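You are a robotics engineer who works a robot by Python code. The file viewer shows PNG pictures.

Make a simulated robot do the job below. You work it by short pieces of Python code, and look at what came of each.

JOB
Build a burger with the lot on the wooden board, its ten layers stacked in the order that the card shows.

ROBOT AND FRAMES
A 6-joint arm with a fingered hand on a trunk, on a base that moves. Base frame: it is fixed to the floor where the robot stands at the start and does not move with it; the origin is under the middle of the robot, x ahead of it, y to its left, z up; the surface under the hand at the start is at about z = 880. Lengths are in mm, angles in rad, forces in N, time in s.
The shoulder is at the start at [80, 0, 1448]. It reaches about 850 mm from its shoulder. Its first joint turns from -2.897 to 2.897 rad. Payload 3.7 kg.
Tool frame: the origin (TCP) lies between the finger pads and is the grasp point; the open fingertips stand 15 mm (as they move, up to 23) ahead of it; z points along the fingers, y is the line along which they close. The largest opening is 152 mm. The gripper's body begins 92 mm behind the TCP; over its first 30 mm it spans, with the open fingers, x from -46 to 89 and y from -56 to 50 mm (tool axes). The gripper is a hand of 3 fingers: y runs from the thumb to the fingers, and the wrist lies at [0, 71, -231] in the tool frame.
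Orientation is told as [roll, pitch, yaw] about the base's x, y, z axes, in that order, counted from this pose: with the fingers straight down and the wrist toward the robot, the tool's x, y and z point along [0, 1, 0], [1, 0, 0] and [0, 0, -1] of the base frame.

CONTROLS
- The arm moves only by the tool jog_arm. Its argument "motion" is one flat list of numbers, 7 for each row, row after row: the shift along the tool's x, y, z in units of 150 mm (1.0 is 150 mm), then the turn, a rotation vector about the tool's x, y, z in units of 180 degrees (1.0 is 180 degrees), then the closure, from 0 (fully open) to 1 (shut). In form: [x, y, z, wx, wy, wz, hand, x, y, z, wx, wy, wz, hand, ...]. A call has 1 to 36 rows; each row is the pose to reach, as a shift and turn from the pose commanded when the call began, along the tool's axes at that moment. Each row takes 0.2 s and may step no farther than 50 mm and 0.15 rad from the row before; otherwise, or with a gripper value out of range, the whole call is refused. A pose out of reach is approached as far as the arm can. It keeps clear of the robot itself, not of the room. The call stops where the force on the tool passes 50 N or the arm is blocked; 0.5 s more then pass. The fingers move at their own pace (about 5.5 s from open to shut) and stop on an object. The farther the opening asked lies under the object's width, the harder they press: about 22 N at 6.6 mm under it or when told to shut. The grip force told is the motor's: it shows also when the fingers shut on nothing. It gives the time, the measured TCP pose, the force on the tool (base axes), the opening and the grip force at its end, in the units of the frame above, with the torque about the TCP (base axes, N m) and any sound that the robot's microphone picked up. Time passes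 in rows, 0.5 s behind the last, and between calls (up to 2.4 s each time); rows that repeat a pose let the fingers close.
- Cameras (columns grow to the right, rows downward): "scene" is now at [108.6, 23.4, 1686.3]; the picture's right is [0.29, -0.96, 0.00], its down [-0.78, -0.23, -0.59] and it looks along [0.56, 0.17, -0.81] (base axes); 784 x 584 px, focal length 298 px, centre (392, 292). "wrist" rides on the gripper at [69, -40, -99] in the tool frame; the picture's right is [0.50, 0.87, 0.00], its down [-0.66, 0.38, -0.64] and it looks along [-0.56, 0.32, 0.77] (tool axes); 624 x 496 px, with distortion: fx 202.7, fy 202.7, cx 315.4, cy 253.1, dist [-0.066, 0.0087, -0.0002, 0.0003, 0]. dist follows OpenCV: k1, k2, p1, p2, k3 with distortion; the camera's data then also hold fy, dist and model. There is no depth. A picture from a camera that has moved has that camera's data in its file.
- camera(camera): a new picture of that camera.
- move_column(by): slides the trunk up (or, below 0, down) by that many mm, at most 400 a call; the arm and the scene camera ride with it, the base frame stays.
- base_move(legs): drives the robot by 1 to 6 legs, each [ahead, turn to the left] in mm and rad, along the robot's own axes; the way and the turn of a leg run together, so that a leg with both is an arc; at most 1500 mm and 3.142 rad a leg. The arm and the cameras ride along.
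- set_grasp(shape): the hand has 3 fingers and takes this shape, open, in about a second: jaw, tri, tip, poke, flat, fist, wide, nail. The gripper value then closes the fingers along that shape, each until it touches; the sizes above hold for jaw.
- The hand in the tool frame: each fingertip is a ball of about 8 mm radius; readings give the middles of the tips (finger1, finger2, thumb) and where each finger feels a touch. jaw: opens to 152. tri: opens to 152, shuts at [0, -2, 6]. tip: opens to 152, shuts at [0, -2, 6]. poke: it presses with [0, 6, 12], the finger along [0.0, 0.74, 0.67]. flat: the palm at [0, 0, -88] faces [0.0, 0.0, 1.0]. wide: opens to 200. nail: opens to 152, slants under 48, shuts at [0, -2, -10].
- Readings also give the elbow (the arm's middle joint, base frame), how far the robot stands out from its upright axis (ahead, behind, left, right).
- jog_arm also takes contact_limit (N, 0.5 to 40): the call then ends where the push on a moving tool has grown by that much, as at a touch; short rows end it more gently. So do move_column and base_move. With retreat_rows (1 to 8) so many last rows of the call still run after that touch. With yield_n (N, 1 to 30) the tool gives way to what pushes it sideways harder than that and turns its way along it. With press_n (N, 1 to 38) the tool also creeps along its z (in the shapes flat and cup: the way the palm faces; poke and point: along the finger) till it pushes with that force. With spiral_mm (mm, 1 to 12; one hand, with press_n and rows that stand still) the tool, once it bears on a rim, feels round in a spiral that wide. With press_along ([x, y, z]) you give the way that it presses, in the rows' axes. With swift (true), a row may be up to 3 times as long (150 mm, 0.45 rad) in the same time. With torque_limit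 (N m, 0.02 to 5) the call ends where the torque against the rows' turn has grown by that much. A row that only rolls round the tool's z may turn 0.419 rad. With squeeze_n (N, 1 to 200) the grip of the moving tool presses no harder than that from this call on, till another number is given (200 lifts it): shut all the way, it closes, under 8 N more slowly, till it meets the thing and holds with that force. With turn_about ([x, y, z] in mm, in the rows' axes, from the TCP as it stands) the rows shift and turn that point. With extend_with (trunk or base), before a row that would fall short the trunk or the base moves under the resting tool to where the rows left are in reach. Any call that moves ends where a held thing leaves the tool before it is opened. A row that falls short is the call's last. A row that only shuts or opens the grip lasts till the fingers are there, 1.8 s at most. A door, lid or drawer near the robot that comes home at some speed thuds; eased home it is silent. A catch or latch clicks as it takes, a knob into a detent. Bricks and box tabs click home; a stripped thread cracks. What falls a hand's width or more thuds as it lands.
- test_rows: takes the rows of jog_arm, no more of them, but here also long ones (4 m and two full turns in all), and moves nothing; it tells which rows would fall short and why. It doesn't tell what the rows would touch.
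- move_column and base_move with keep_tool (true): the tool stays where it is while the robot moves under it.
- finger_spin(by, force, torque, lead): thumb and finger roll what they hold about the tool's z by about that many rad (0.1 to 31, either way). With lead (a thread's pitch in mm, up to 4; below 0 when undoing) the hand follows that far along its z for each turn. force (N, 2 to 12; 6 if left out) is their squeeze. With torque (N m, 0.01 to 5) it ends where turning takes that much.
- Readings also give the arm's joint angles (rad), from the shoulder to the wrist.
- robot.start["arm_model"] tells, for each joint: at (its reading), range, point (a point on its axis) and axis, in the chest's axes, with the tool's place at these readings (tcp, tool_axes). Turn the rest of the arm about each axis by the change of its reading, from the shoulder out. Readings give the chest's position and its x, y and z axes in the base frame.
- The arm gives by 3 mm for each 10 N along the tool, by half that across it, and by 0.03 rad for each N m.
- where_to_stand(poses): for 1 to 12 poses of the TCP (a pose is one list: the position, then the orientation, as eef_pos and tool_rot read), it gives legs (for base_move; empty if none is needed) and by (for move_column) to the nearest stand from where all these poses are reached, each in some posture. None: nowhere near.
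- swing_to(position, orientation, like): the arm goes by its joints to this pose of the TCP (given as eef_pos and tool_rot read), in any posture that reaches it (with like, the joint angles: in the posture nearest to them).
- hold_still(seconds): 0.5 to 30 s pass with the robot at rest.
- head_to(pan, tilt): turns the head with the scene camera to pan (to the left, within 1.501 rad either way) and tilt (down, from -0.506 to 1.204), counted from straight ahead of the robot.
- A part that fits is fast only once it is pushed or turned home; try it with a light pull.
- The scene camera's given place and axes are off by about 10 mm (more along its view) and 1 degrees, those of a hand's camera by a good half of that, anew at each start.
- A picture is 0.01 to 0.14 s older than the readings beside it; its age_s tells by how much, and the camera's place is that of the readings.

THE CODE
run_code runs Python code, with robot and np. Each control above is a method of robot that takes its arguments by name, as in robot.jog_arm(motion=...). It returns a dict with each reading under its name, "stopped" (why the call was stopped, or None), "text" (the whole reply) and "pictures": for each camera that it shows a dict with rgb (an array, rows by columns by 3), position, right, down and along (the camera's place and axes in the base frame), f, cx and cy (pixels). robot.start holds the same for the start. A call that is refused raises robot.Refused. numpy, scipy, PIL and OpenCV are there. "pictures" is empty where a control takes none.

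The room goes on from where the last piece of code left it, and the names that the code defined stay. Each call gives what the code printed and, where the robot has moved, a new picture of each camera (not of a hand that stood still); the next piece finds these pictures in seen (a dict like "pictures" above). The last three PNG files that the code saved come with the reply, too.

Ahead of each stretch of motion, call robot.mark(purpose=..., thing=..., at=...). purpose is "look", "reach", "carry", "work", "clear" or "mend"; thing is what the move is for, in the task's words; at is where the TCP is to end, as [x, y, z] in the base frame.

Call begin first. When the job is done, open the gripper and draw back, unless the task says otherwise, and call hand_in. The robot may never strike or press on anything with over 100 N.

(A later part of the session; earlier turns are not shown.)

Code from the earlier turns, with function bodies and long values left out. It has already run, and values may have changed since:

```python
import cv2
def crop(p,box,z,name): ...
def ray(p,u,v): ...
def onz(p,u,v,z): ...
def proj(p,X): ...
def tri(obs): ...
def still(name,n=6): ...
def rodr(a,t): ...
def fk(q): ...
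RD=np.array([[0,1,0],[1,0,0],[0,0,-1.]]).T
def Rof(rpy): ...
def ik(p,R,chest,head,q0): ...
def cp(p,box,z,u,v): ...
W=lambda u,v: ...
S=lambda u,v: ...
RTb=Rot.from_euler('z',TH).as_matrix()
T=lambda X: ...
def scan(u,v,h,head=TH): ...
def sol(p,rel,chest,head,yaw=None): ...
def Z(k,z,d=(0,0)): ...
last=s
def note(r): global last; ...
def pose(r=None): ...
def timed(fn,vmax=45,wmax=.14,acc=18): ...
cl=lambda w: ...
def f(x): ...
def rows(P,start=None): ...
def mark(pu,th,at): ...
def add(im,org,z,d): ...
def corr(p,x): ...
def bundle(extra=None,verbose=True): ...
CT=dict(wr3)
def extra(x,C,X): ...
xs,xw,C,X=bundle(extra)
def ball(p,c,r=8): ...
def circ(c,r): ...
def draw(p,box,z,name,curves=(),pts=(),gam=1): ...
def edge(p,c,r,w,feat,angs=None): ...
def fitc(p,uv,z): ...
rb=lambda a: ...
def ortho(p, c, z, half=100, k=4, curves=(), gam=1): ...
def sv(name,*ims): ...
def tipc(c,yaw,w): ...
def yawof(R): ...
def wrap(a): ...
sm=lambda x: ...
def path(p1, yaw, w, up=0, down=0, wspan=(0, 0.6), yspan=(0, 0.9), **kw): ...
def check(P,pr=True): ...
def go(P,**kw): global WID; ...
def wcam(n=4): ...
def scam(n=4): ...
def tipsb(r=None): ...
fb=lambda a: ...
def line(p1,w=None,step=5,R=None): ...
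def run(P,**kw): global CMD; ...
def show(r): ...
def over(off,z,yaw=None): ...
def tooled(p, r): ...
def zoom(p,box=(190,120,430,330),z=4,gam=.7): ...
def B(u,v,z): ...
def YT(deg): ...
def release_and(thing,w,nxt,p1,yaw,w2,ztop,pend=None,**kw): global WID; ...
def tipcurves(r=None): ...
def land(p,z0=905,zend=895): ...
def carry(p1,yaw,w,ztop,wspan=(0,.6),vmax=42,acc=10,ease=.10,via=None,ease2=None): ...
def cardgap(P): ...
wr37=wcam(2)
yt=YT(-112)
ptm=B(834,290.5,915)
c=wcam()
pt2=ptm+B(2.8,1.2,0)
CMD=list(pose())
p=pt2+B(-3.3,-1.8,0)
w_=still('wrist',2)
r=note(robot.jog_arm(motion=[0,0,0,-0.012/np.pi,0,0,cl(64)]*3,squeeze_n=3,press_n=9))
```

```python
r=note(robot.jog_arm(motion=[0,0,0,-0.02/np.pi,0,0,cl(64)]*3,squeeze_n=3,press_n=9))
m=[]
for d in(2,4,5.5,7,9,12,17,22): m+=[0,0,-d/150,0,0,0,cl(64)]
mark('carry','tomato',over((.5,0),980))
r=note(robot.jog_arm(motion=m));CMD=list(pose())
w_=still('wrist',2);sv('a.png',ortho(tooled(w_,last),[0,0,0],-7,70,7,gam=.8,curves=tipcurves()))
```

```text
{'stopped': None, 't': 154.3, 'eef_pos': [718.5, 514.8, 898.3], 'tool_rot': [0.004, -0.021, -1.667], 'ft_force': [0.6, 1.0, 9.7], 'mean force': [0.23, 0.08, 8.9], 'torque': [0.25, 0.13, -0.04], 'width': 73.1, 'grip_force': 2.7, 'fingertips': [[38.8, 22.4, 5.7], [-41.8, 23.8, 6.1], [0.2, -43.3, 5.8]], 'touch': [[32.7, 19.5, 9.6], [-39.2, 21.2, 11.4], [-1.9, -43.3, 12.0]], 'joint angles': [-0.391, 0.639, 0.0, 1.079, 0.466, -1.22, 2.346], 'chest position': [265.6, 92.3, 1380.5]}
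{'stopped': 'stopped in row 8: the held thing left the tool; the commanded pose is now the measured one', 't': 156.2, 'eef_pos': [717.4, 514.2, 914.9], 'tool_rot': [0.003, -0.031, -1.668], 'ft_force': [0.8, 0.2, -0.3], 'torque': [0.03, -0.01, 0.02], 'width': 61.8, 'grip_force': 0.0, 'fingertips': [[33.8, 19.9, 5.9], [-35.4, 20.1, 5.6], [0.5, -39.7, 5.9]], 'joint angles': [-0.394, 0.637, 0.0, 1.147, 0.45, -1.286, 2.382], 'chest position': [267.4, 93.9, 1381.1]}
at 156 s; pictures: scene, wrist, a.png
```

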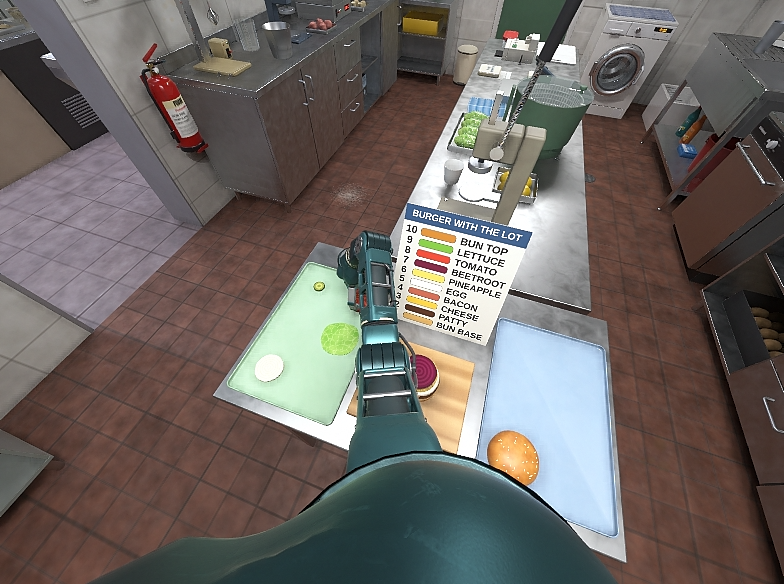

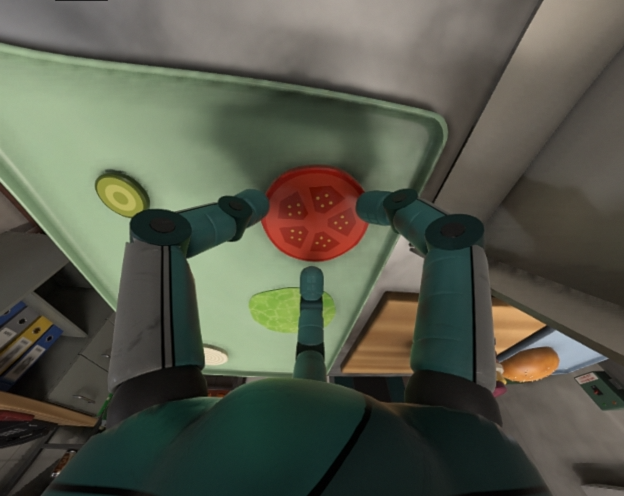

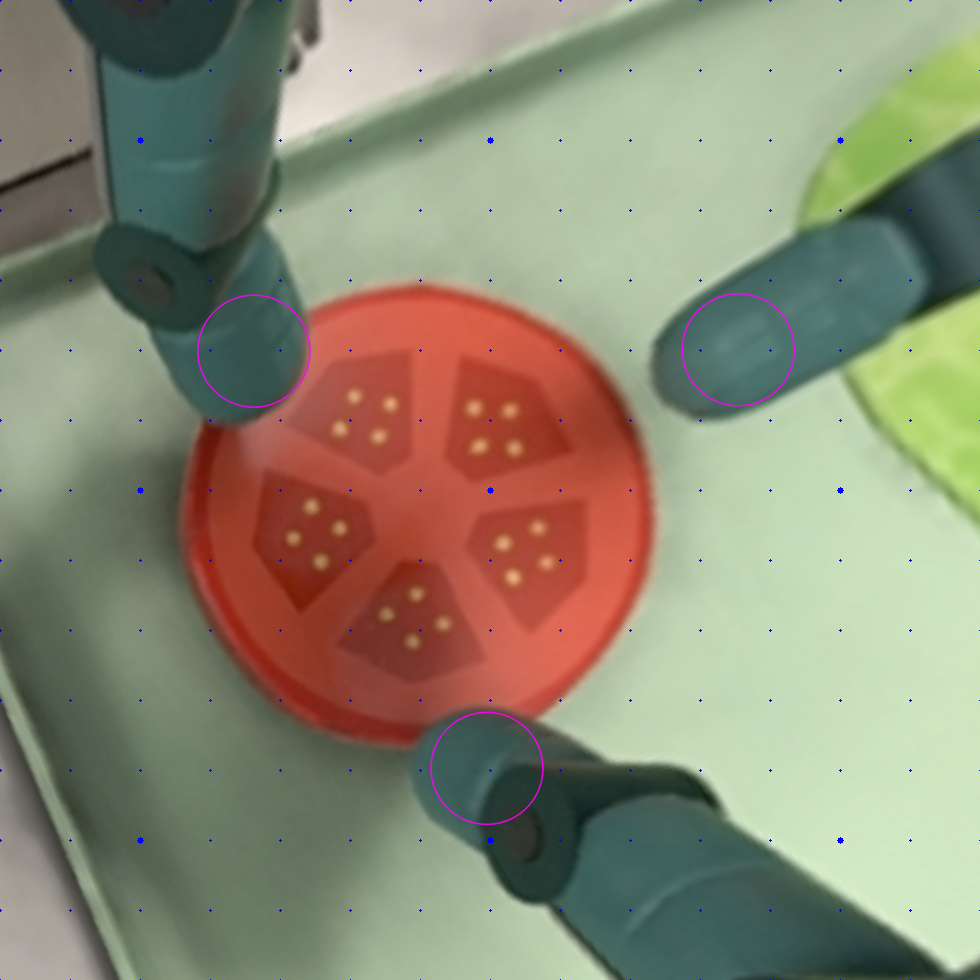

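```python
c=wcam()
red=lambda a:a[...,0]-a[...,1]
uv=edge(c,np.r_[pose()[0][:2],891],38,7,red);ft_,e=fitc(c,uv,891.2);print(ft_,e,pose()[0])
Rl=Rof([-0.004,-0.012,yt]);WID=62
p=np.r_[ft_[:2],910]
mark('mend','tomato',np.r_[p[:2],903])
P=[(CMD[0]+(p-CMD[0])*k,Rl,cl(78)) for k in(.4,.8,1)]+[(np.r_[p[:2],z],Rl,cl(78)) for z in(906,903,902.3,902.3)]
P+=[(P[-1][0],Rl,cl(45))]*5
r=go(P,squeeze_n=6)
w_=still('wrist',2);sv('a.png',ortho(tooled(w_,last),[0,0,0],-12,70,7,gam=.8,curves=tipcurves()))
```

```text
[716.974 510.916  38.843] 0.40887354676020493 [717.4 514.2 914.9]
every row is in reach 0.0
{'stopped': None, 't': 159.1, 'eef_pos': [716.6, 511.1, 904.8], 'tool_rot': [-0.002, -0.008, -1.667], 'ft_force': [-0.3, -0.8, 4.3], 'mean force': [0.15, -0.11, 2.72], 'torque': [0.03, -0.03, 0.0], 'width': 62.3, 'grip_force': 6.0, 'fingertips': [[35.0, 20.0, 6.7], [-35.4, 20.1, 5.6], [0.0, -35.6, 4.8]], 'touch': [[31.9, 21.8, 14.0], [-33.1, 22.7, 14.6], [-1.1, -37.7, 13.3]], 'joint angles': [-0.382, 0.62, 0.0, 1.134, 0.478, -1.25, 2.354], 'chest position': [267.4, 93.3, 1381.3]}
at 159 s; pictures: scene, wrist, a.png
```

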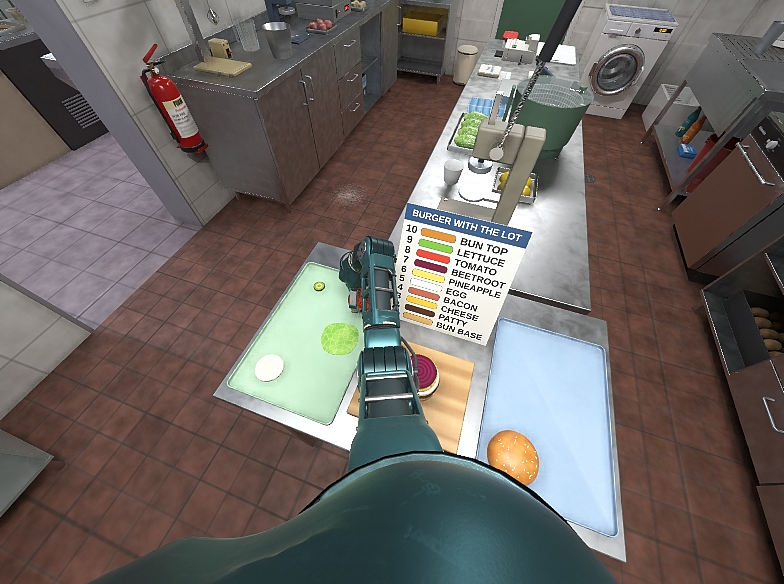

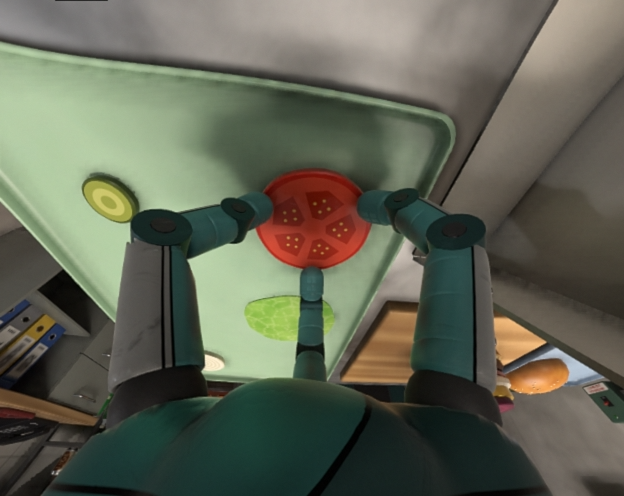

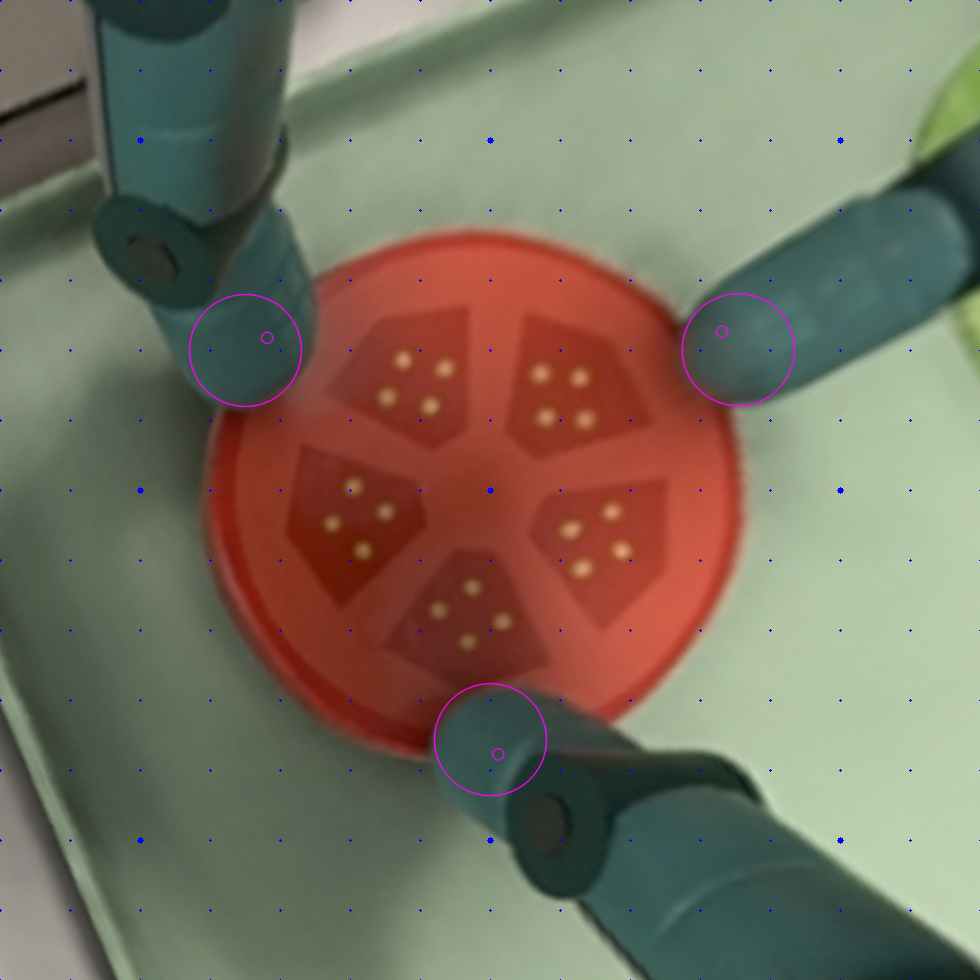

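```python
mark('carry','tomato',over((.5,0),985))
p0=CMD[0].copy()
r=go([(p0+[0,0,d],CMD[1],cl(45)) for d in(1.5,3,5,8,12,16)],squeeze_n=5)
w_=still('wrist',2);sv('a.png',ortho(tooled(w_,last),[0,0,0],-13,70,7,gam=.8,curves=tipcurves()))
```

```text
every row is in reach 0.0
{'stopped': 'stopped in row 5: the held thing left the tool; the commanded pose is now the measured one', 't': 160.4, 'eef_pos': [717.2, 511.3, 914.1], 'tool_rot': [-0.004, -0.01, -1.667], 'ft_force': [0.4, -0.1, 0.6], 'torque': [0.02, -0.02, 0.0], 'width': 48.4, 'grip_force': 1.1, 'fingertips': [[27.4, 16.1, 6.1], [-26.6, 16.0, 5.8], [0.2, -30.7, 5.8]], 'joint angles': [-0.384, 0.62, 0.0, 1.169, 0.471, -1.285, 2.374], 'chest position': [267.3, 94.0, 1381.5]}
at 160 s; pictures: scene, wrist, a.png
```

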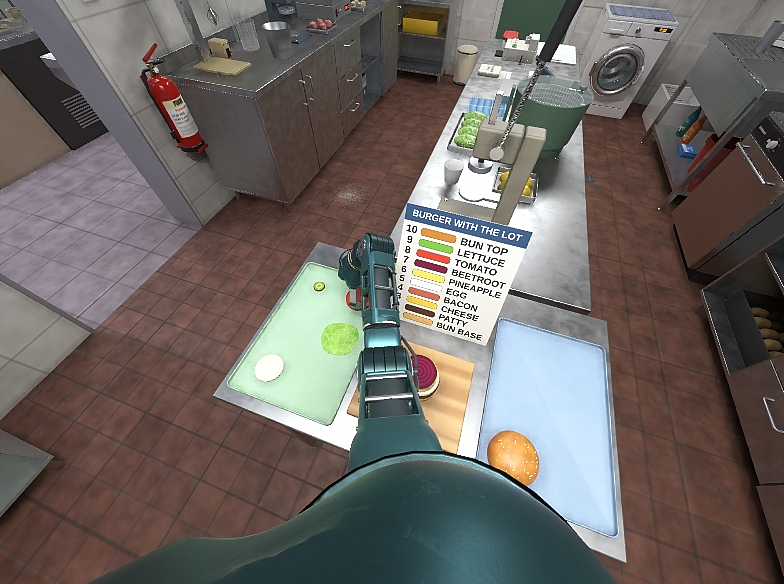

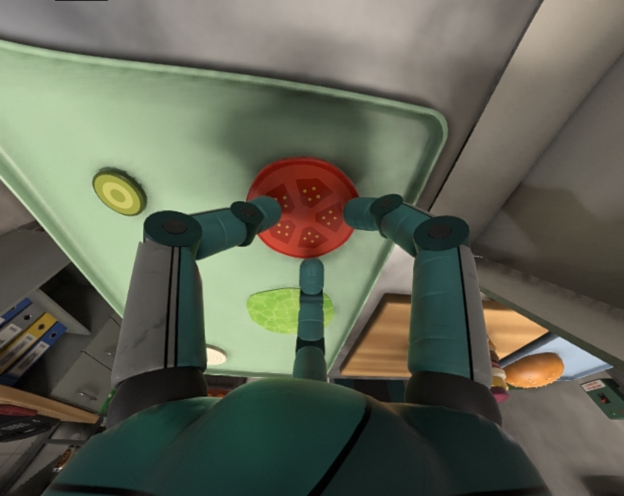

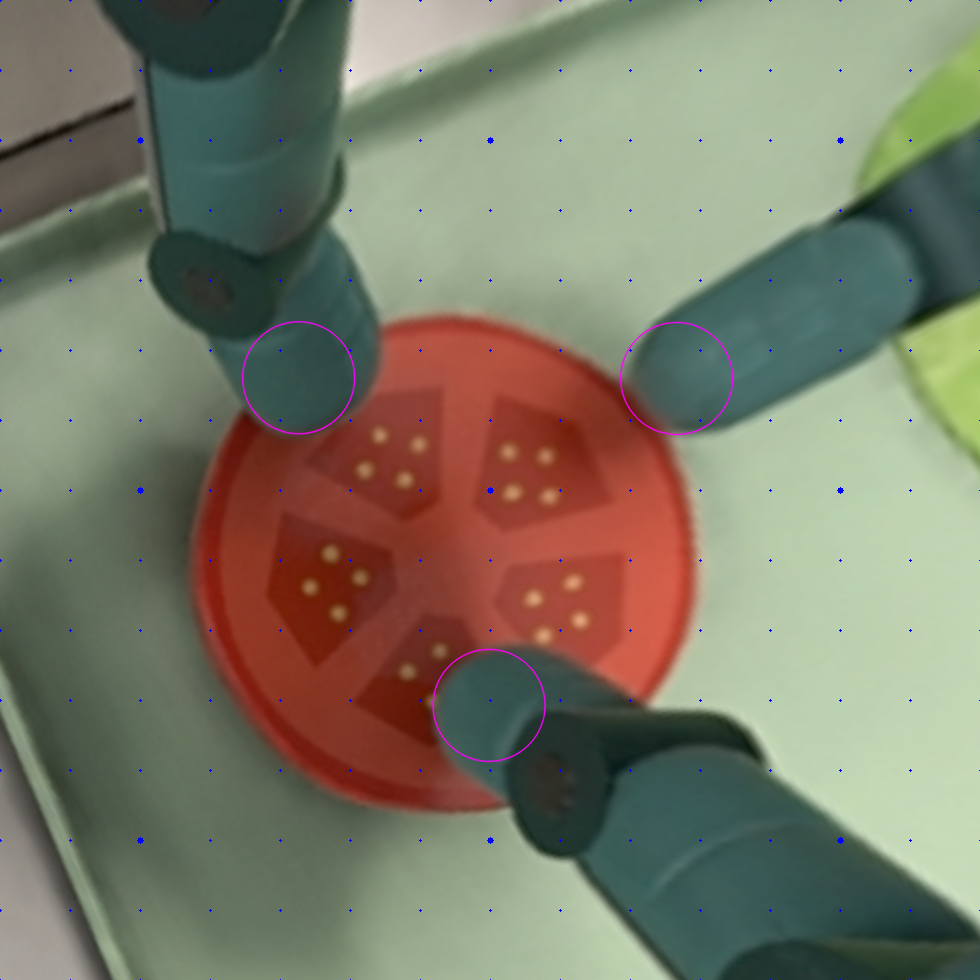

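```python
ct=corr(CT,xw);er=np.array([.866,.5,0]);et=np.array([.5,-.866,0])
def onfinger(u,v,off):
    o,d=ray(ct,u,v);Xp=o+d*(off-o@et)/(d@et);return np.array([Xp@er,Xp[2]])
data=[(84.5,(481.5,228),(461.5,177)),(74.6,(492.5,228),(454.5,180)),(65.5,(489,228.5),(442.5,183)),(51.8,(471.5,228.5),(421.5,190)),(36.5,(448,230),(396,199)),(24,(423,234),(373.5,207.5)),(11,(405.5,237.5),(354,216.5))]
M=[]
for r_,m_,d_ in data:
    a,b=onfinger(*m_,10.5),onfinger(*d_,9.5);t=np.array([r_,6]);M.append(a)
    print(r_,a,b,np.linalg.norm(a-b).round(1),np.linalg.norm(t-b).round(1),np.degrees(np.arctan2(b[0]-t[0],t[1]-b[1])).round())
c=wcam();uv=edge(c,np.r_[pose()[0][:2]+[0,5],891],38,7,red);ft_,e=fitc(c,uv,891.2);print(ft_,e)
sv('a.png',ortho(c,ft_,891.2,90,5,curves=[circ(np.r_[ft_[:2],0],ft_[2])]))
draw(dict(ct,rgb=w_['rgb']),(0,100,624,496),2,'b.png',[np.array([er*rr+et*10+[0,0,z] for z in np.linspace(-95,16,30)]) for rr in(25,35,45)]+[np.array([er*rr+et*10+[0,0,-88] for rr in np.linspace(10,60,30)])],gam=.6)
```

```text
84.5 [ 69.162 -48.222] [ 79.996 -15.33 ] 34.6 21.8 -12.0
74.6 [ 71.468 -49.835] [ 77.076 -15.307] 35.0 21.5 7.0
65.5 [ 70.631 -49.526] [ 72.72  -13.681] 35.9 21.0 20.0
51.8 [ 66.851 -46.892] [ 64.053 -12.   ] 35.0 21.8 34.0
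36.5 [ 60.943 -43.67 ] [ 52.584 -10.171] 34.5 22.8 45.0
24 [ 53.46  -41.026] [41.506 -8.867] 34.3 23.0 50.0
11 [ 47.628 -39.372] [30.961 -9.095] 34.6 25.0 53.0
[718.056 516.883  38.799] 0.36231162838261355
at 160 s; pictures: a.png, b.png
```

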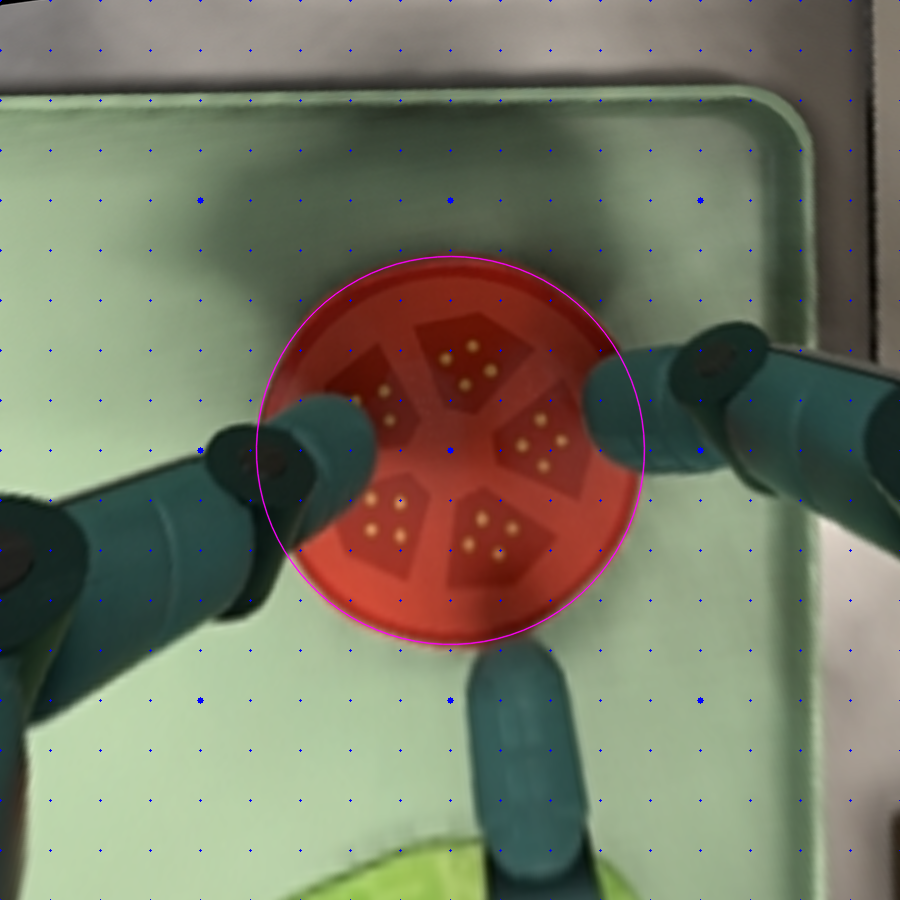

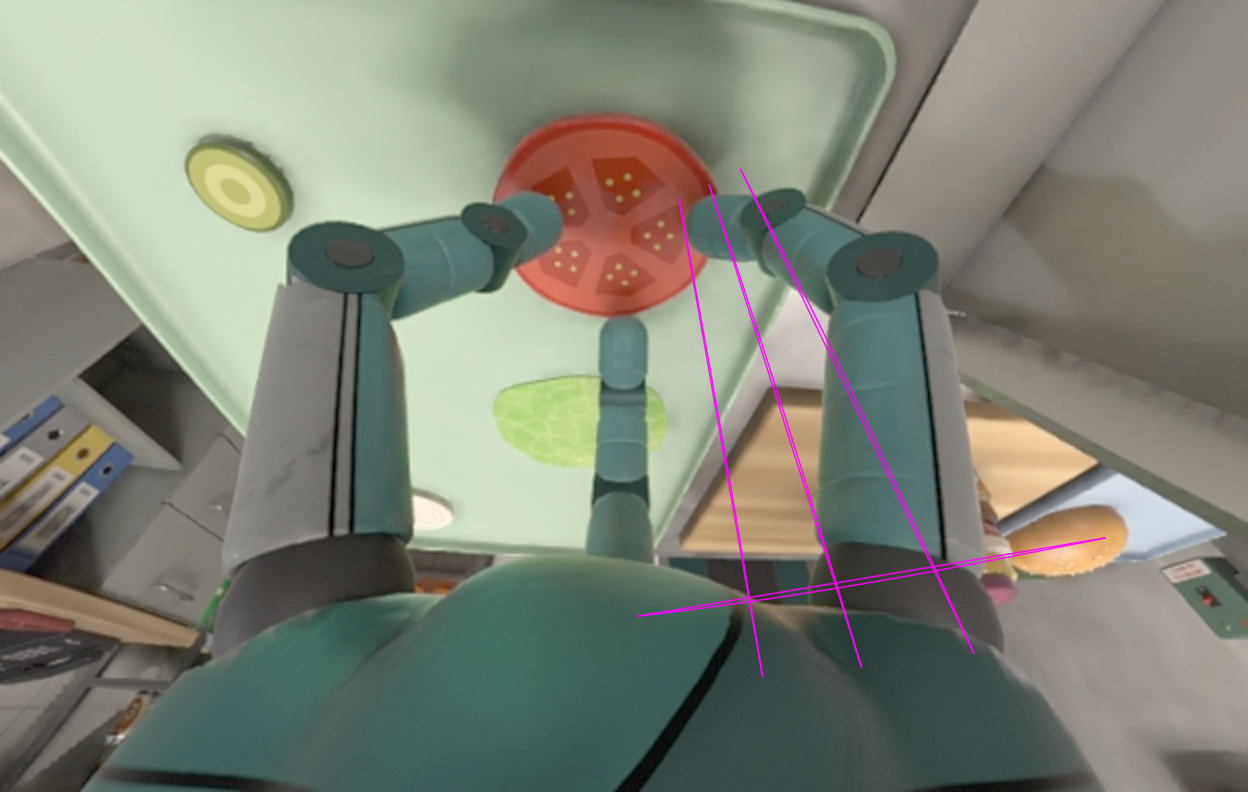

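```python
CMD=list(pose());WID=48
Rl=Rof([0,-0.002,yt]);p=np.array([718.3,517.0,913])
mark('mend','tomato',np.r_[p[:2],907])
P=[(CMD[0],CMD[1],cl(80))]+[(p,Rl,cl(104))]+[(np.r_[p[:2],z],Rl,cl(104)) for z in(911,908.5,906.5,906.5)]
r=go(P)
assert r['width']>98
r=note(robot.set_grasp(shape='flat'));print(r['text'])
w_=still('wrist',2);sv('a.png',ortho(tooled(w_,last),[0,0,0],-16,70,7,gam=.8,curves=tipcurves()))
```

```text
every row is in reach 0.0
{'stopped': None, 't': 162.5, 'eef_pos': [716.8, 517.0, 906.2], 'tool_rot': [0.003, -0.006, -1.67], 'ft_force': [-0.3, -0.1, 0.1], 'torque': [0.01, 0.01, -0.02], 'width': 101.3, 'grip_force': 0.0, 'fingertips': [[52.6, 30.7, 5.9], [-52.3, 29.4, 6.1], [-0.1, -59.7, 5.4]], 'joint angles': [-0.391, 0.627, 0.0, 1.124, 0.473, -1.239, 2.358], 'chest position': [267.3, 94.0, 1381.5]}
{'stopped': None, 't': 163.4, 'eef_pos': [718.1, 519.2, 914.5], 'tool_rot': [0.009, -0.002, -1.668], 'ft_force': [-0.1, 1.1, 11.8], 'torque': [-0.24, -0.01, 0.05], 'width': 0.0, 'grip_force': 0.0, 'fingertips': [[40.8, 23.5, 18.4], [-41.7, 25.2, 18.0], [0.5, 32.2, -8.9]], 'touch': [[38.2, 24.7, 22.0], [-38.1, 24.6, 20.6], None], 'joint angles': [-0.393, 0.635, 0.0, 1.131, 0.469, -1.248, 2.363], 'chest position': [265.6, 92.7, 1379.3]}
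t: 163.4
eef_pos: [718.1, 519.2, 914.5]
tool_rot: [0.009, -0.002, -1.668]
ft_force: [-0.1, 1.1, 11.8]
torque: [-0.24, -0.01, 0.05]
width: 0.0
grip_force: 0.0
shape: flat
fingertips: [[40.8, 23.5, 18.4], [-41.7, 25.2, 18.0], [0.5, 32.2, -8.9]]
touch: [[38.2, 24.7, 22.0], [-38.1, 24.6, 20.6], -]
joint angles: [-0.393, 0.635, 0.0, 1.131, 0.469, -1.248, 2.363]
elbow: [516.2, 274.5, 1125.7]
trunk travel left (down, up): [-741.0, 99.0]
robot x, y, heading: [267.7, 90.9, 0.335]
stands out: [675.0, 268.0, 304.0, 304.0]
chest position: [265.6, 92.7, 1379.3]
chest axes: [[0.9437, 0.3309, 0.0018], [-0.3309, 0.9437, 0.0006], [-0.0014, -0.0012, 1.0]]
head pan, tilt: [0.29, 0.944]
at 163 s; pictures: scene, wrist, a.png
```

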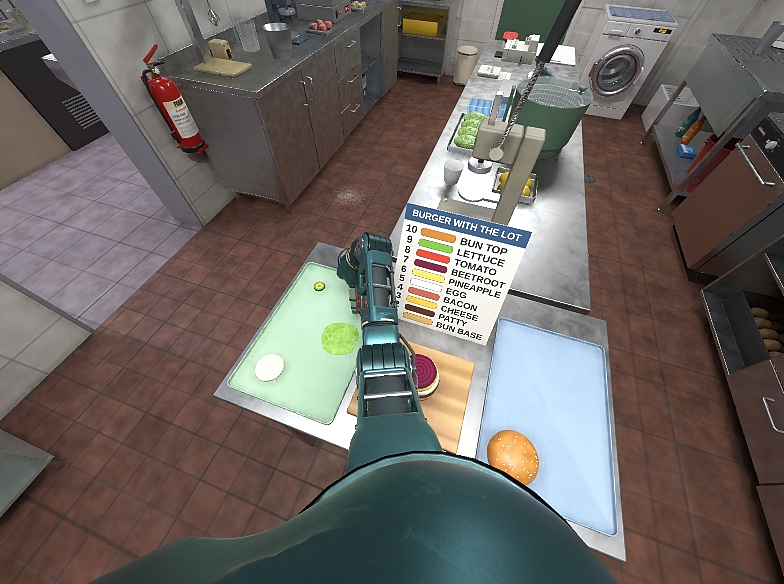

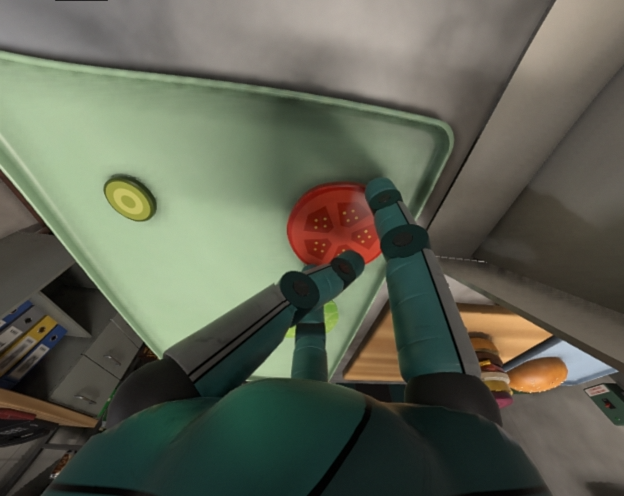

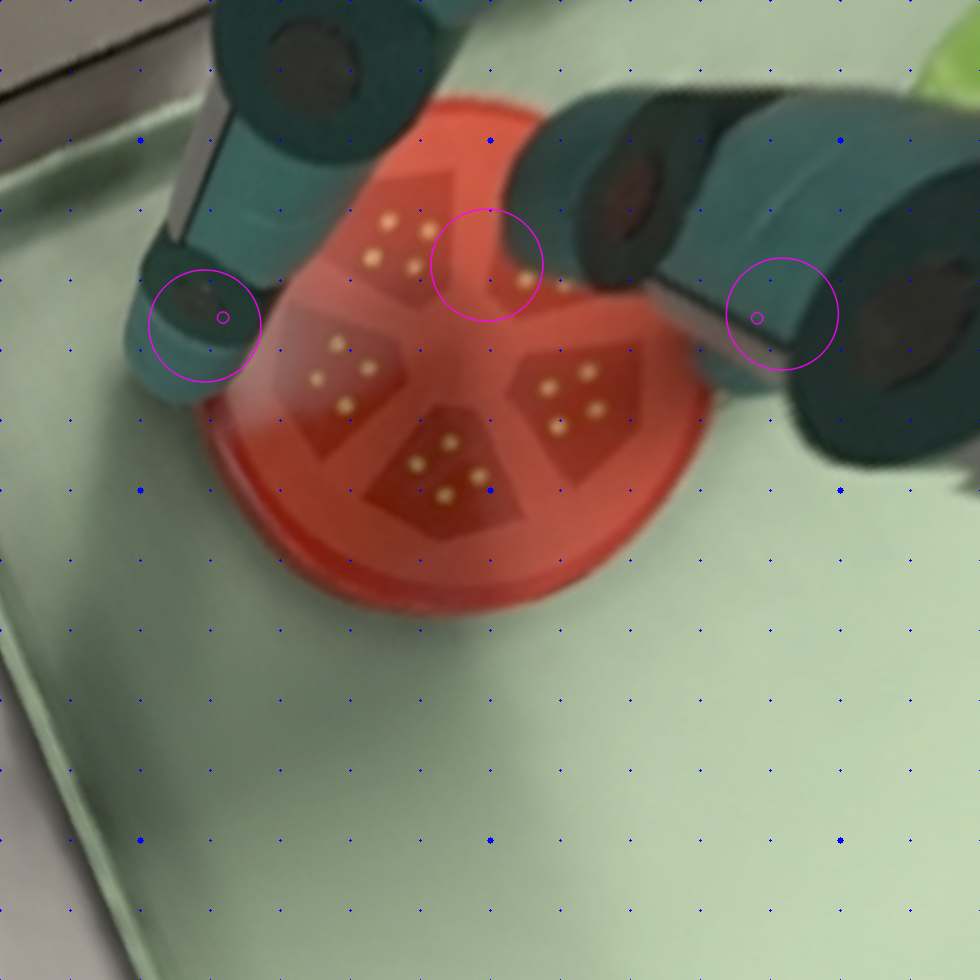

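```python
w_=still('wrist',4);tq=tooled(w_,last);M_=RTb@RD
uv=edge(tq,M_@[0,23,23],38,6,red,np.radians(np.r_[np.arange(125,285,4),np.arange(8,24,3)]))
for z in(20,22,24):
    f_,e=fitc(tq,uv,-z);print(z,M_.T@np.r_[f_[:2],0],f_[2],e)
sv('a.png',ortho(tq,[0,0,0],-22.5,70,7,gam=.8,curves=tipcurves()))
sv('b.png',zoom(w_,(260,150,450,340),6,.7))
```

```text
20 [ 3.68 21.01  0.  ] 38.45528183433419 0.21273300828619313
22 [ 2.621 21.97   0.   ] 39.0941293671369 0.2144572646822951
24 [ 1.562 22.929  0.   ] 39.732959016715405 0.2161417250909139
at 163 s; pictures: a.png, b.png
```

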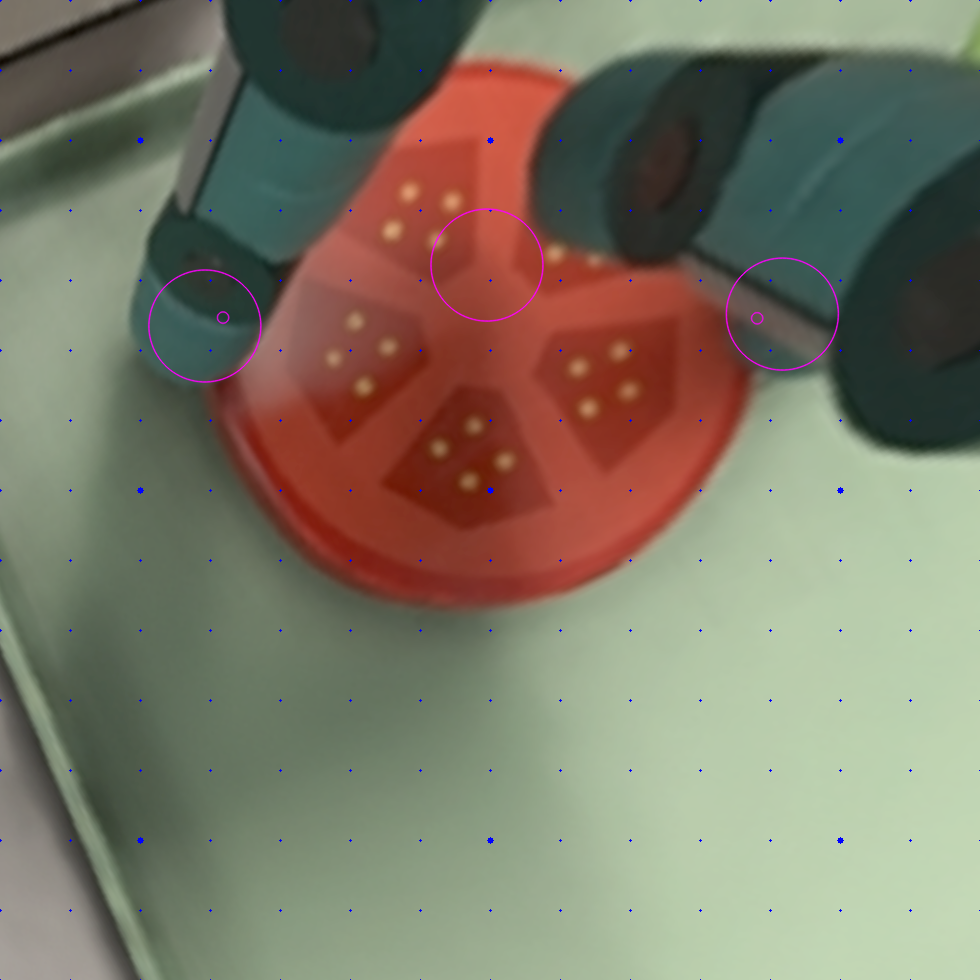

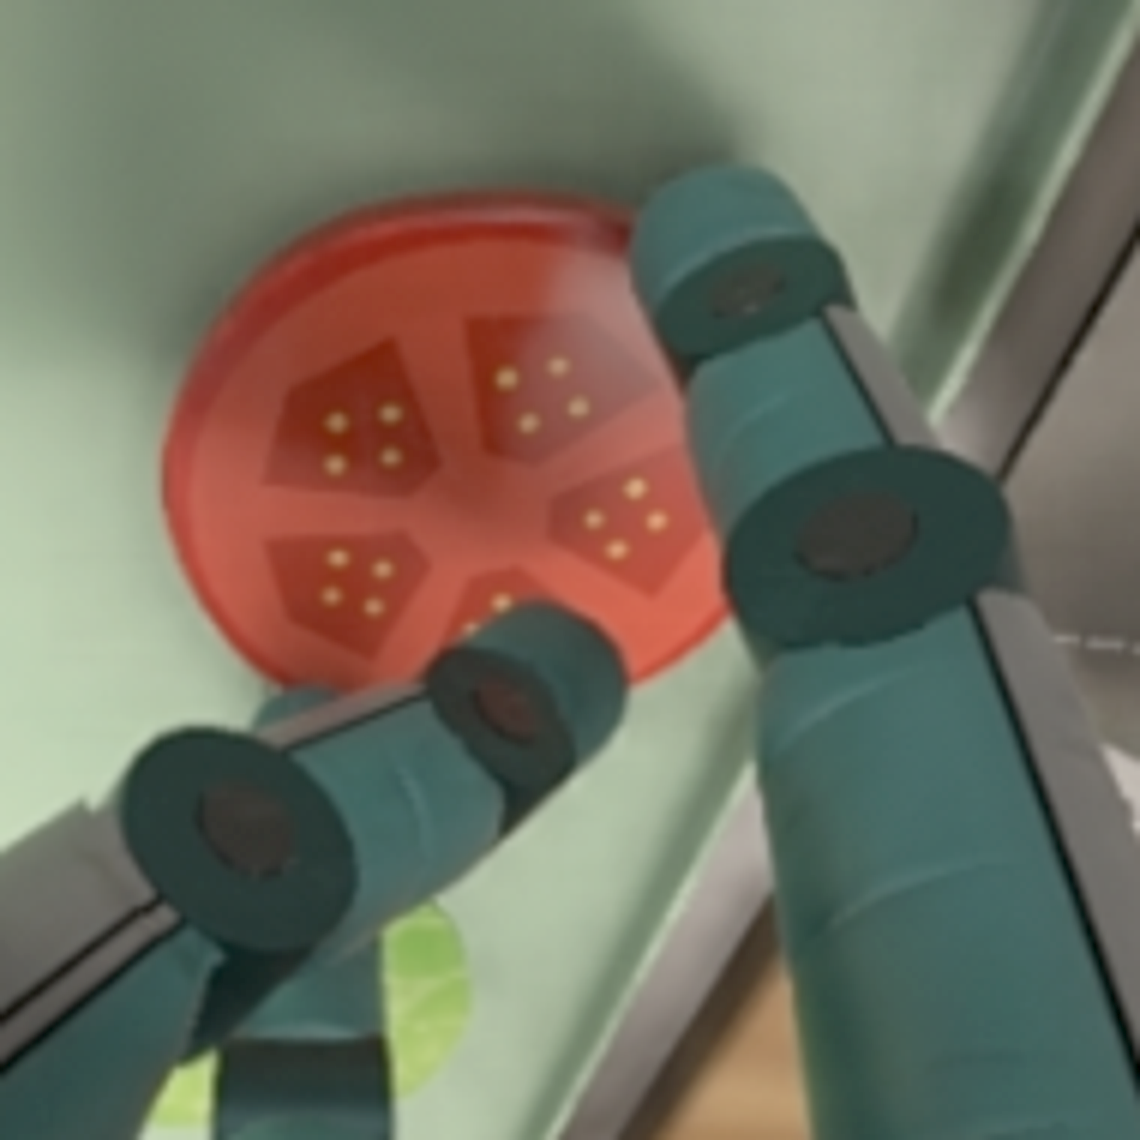

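```python
r=note(robot.hold_still(seconds=0.5))
print(w_['position'])
```

```text
{'stopped': None, 't': 163.9, 'eef_pos': [717.9, 516.9, 916.7], 'tool_rot': [0.011, -0.007, -1.669], 'ft_force': [0.2, -2.0, 15.8], 'mean force': [-1.22, -0.56, 14.29], 'torque': [-0.37, -0.09, 0.01], 'width': 0.0, 'grip_force': 0.0, 'fingertips': [[35.4, 20.3, 17.9], [-36.3, 21.0, 17.3], [0.1, 34.7, -11.1]], 'touch': [[39.0, 26.9, 25.3], [-37.4, 25.3, 25.1], None], 'joint angles': [-0.393, 0.637, 0.0, 1.134, 0.464, -1.257, 2.368], 'chest position': [264.5, 91.8, 1380.6]}
[ 791.6  552.2 1013.5]
at 164 s; pictures: scene, wrist
```

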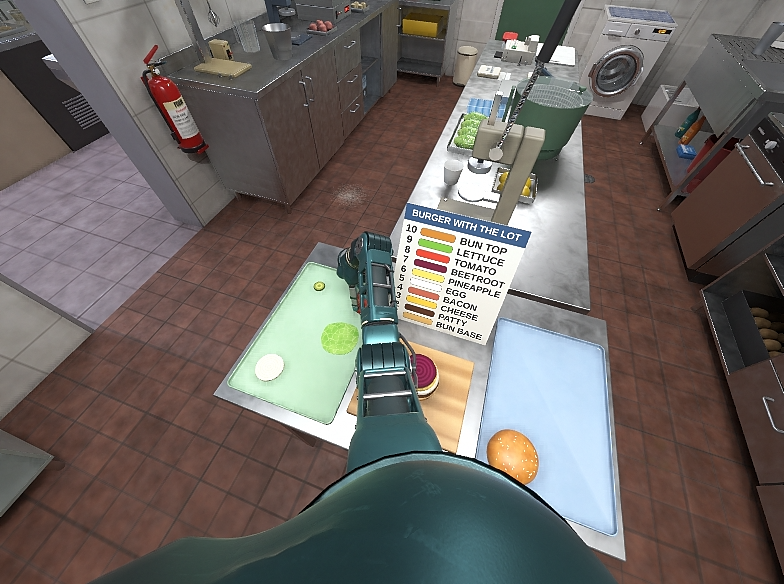

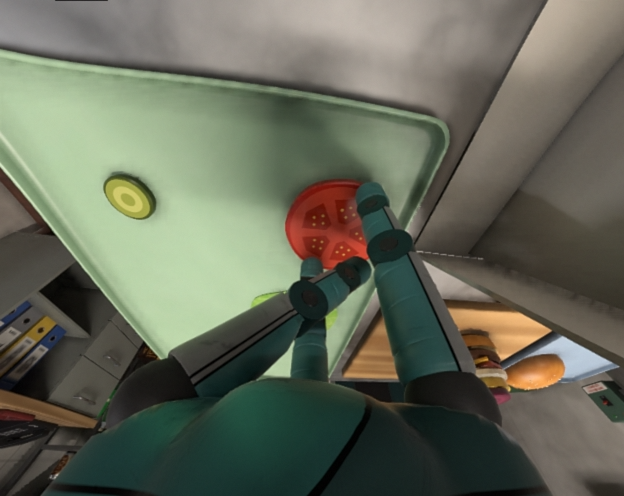

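```python
WID=152;p0=CMD[0].copy();dy=Rl@[0,-7,0]
mark('mend','tomato',p0+dy+[0,0,16])
r=go([(p0+[0,0,7],Rl,0),(p0+[0,0,14],Rl,0),(p0+dy+[0,0,17],Rl,0)])
r=note(robot.set_grasp(shape='jaw'))
w_=still('wrist',3);w_=still('wrist',4);c=corr(w_,xw)
g0=pose()[0]+Rl@[0,30,0];g0[2]=891.2
uv=edge(c,g0,38,7,red);ft_,e=fitc(c,uv,891.2);print(ft_,e,Rl.T@(np.r_[ft_[:2],0]-pose()[0]))
Q=np.array([Rl.T@(onz(c,*a,891.2)-np.r_[ft_[:2],891.2]) for a in uv]);m_=cv2.moments(Q[:,:2].astype(np.float32));print('com',m_['m10']/m_['m00'],m_['m01']/m_['m00'])
for sg in(1,-1):
    k=(Q[:,0]*sg>30);pf=np.polyfit(Q[k,1],Q[k,0],3);print(sg,[(y,round(np.polyval(pf,y),1),round(np.degrees(np.polyval(np.polyder(pf),y)))) for y in(-6,-3,0,3)])
sv('a.png',ortho(c,ft_,891.2,70,6,curves=[circ(np.r_[ft_[:2],0],ft_[2])]))
```

```text
every row is in reach 0.0
{'stopped': None, 't': 165.1, 'eef_pos': [719.2, 524.0, 923.3], 'tool_rot': [0.004, -0.005, -1.667], 'ft_force': [-0.1, 0.1, -0.6], 'torque': [0.0, 0.01, 0.0], 'width': 147.7, 'grip_force': 0.1, 'fingertips': [[14.9, 8.5, 14.7], [-14.9, 9.0, 14.5], [0.1, 34.7, -11.1]], 'joint angles': [-0.4, 0.651, 0.0, 1.147, 0.463, -1.278, 2.389], 'chest position': [266.4, 95.4, 1381.7]}
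{'stopped': None, 't': 165.9, 'eef_pos': [718.9, 523.5, 923.5], 'tool_rot': [0.003, -0.005, -1.666], 'ft_force': [1.2, -0.5, 0.6], 'torque': [0.03, -0.04, 0.0], 'width': 151.1, 'grip_force': 0.2, 'fingertips': [[70.7, 41.1, 7.1], [-70.8, 41.8, 7.5], [0.1, -81.4, 7.7]], 'joint angles': [-0.4, 0.651, 0.0, 1.147, 0.463, -1.278, 2.389], 'chest position': [266.9, 93.3, 1381.7]}
[718.054 493.401  40.182] 2.5213921039553995 [  2.103  28.19  923.558]
com -0.9932959945693528 0.13460452550075006
1 [(-6, np.float64(38.2), -4), (-3, np.float64(37.9), -8), (0, np.float64(37.4), -11), (3, np.float64(36.7), -13)]
-1 [(-6, np.float64(-38.4), -5), (-3, np.float64(-38.5), -2), (0, np.float64(-38.5), 1), (3, np.float64(-38.4), 4)]
at 166 s; pictures: scene, wrist, a.png
```

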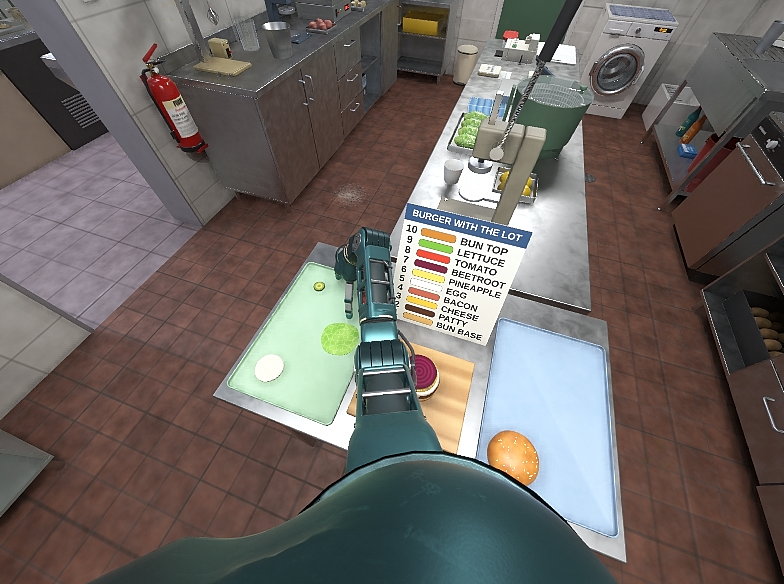

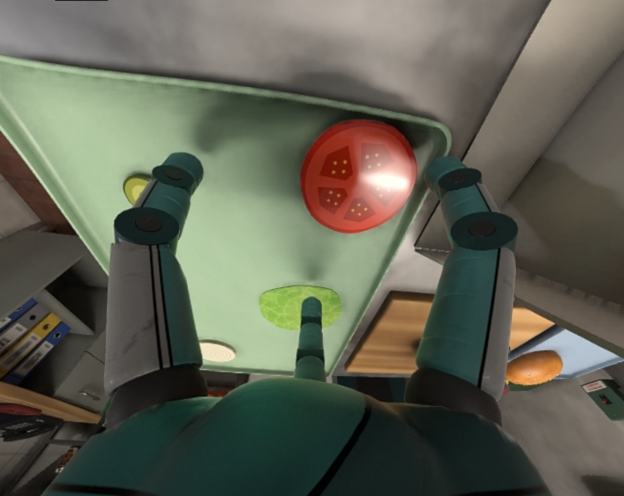

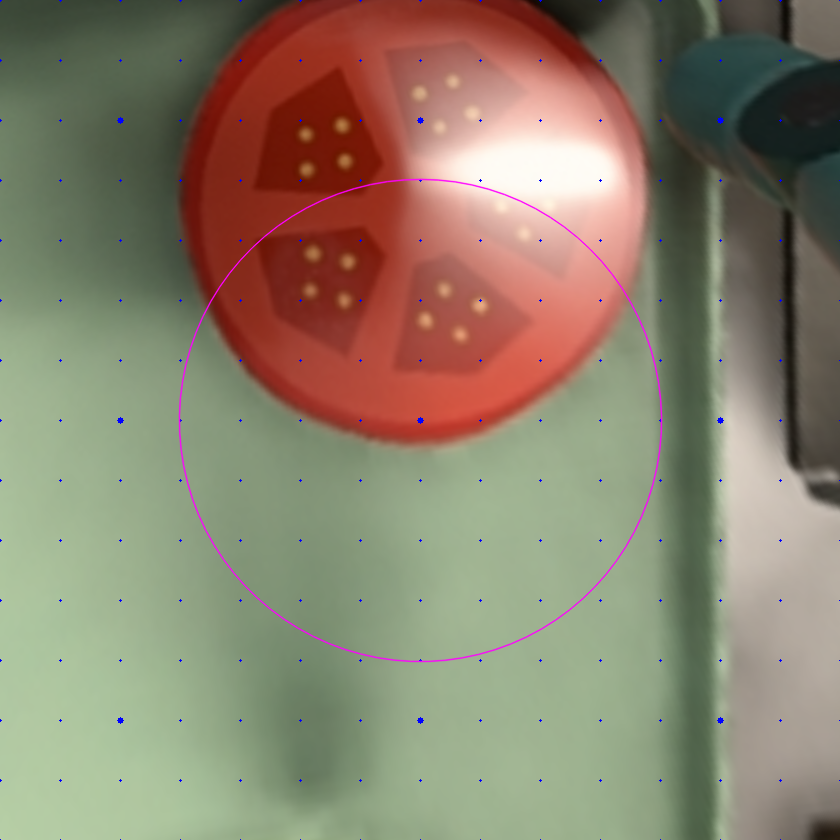

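```python
g0=B(864,272,891.2)
uv=edge(c,g0,38,7,red);ft_,e=fitc(c,uv,891.2);print(ft_,e,T(np.r_[ft_[:2],0]))
sv('a.png',ortho(c,ft_,891.2,90,5,curves=[circ(np.r_[ft_[:2],0],ft_[2])]))
sv('b.png',zoom(w_,(270,90,480,270),5,.7))
```

```text
[751.916 504.406  38.941] 0.29749408271953115 [863.675 271.789   0.   ]
at 166 s; pictures: a.png, b.png
```

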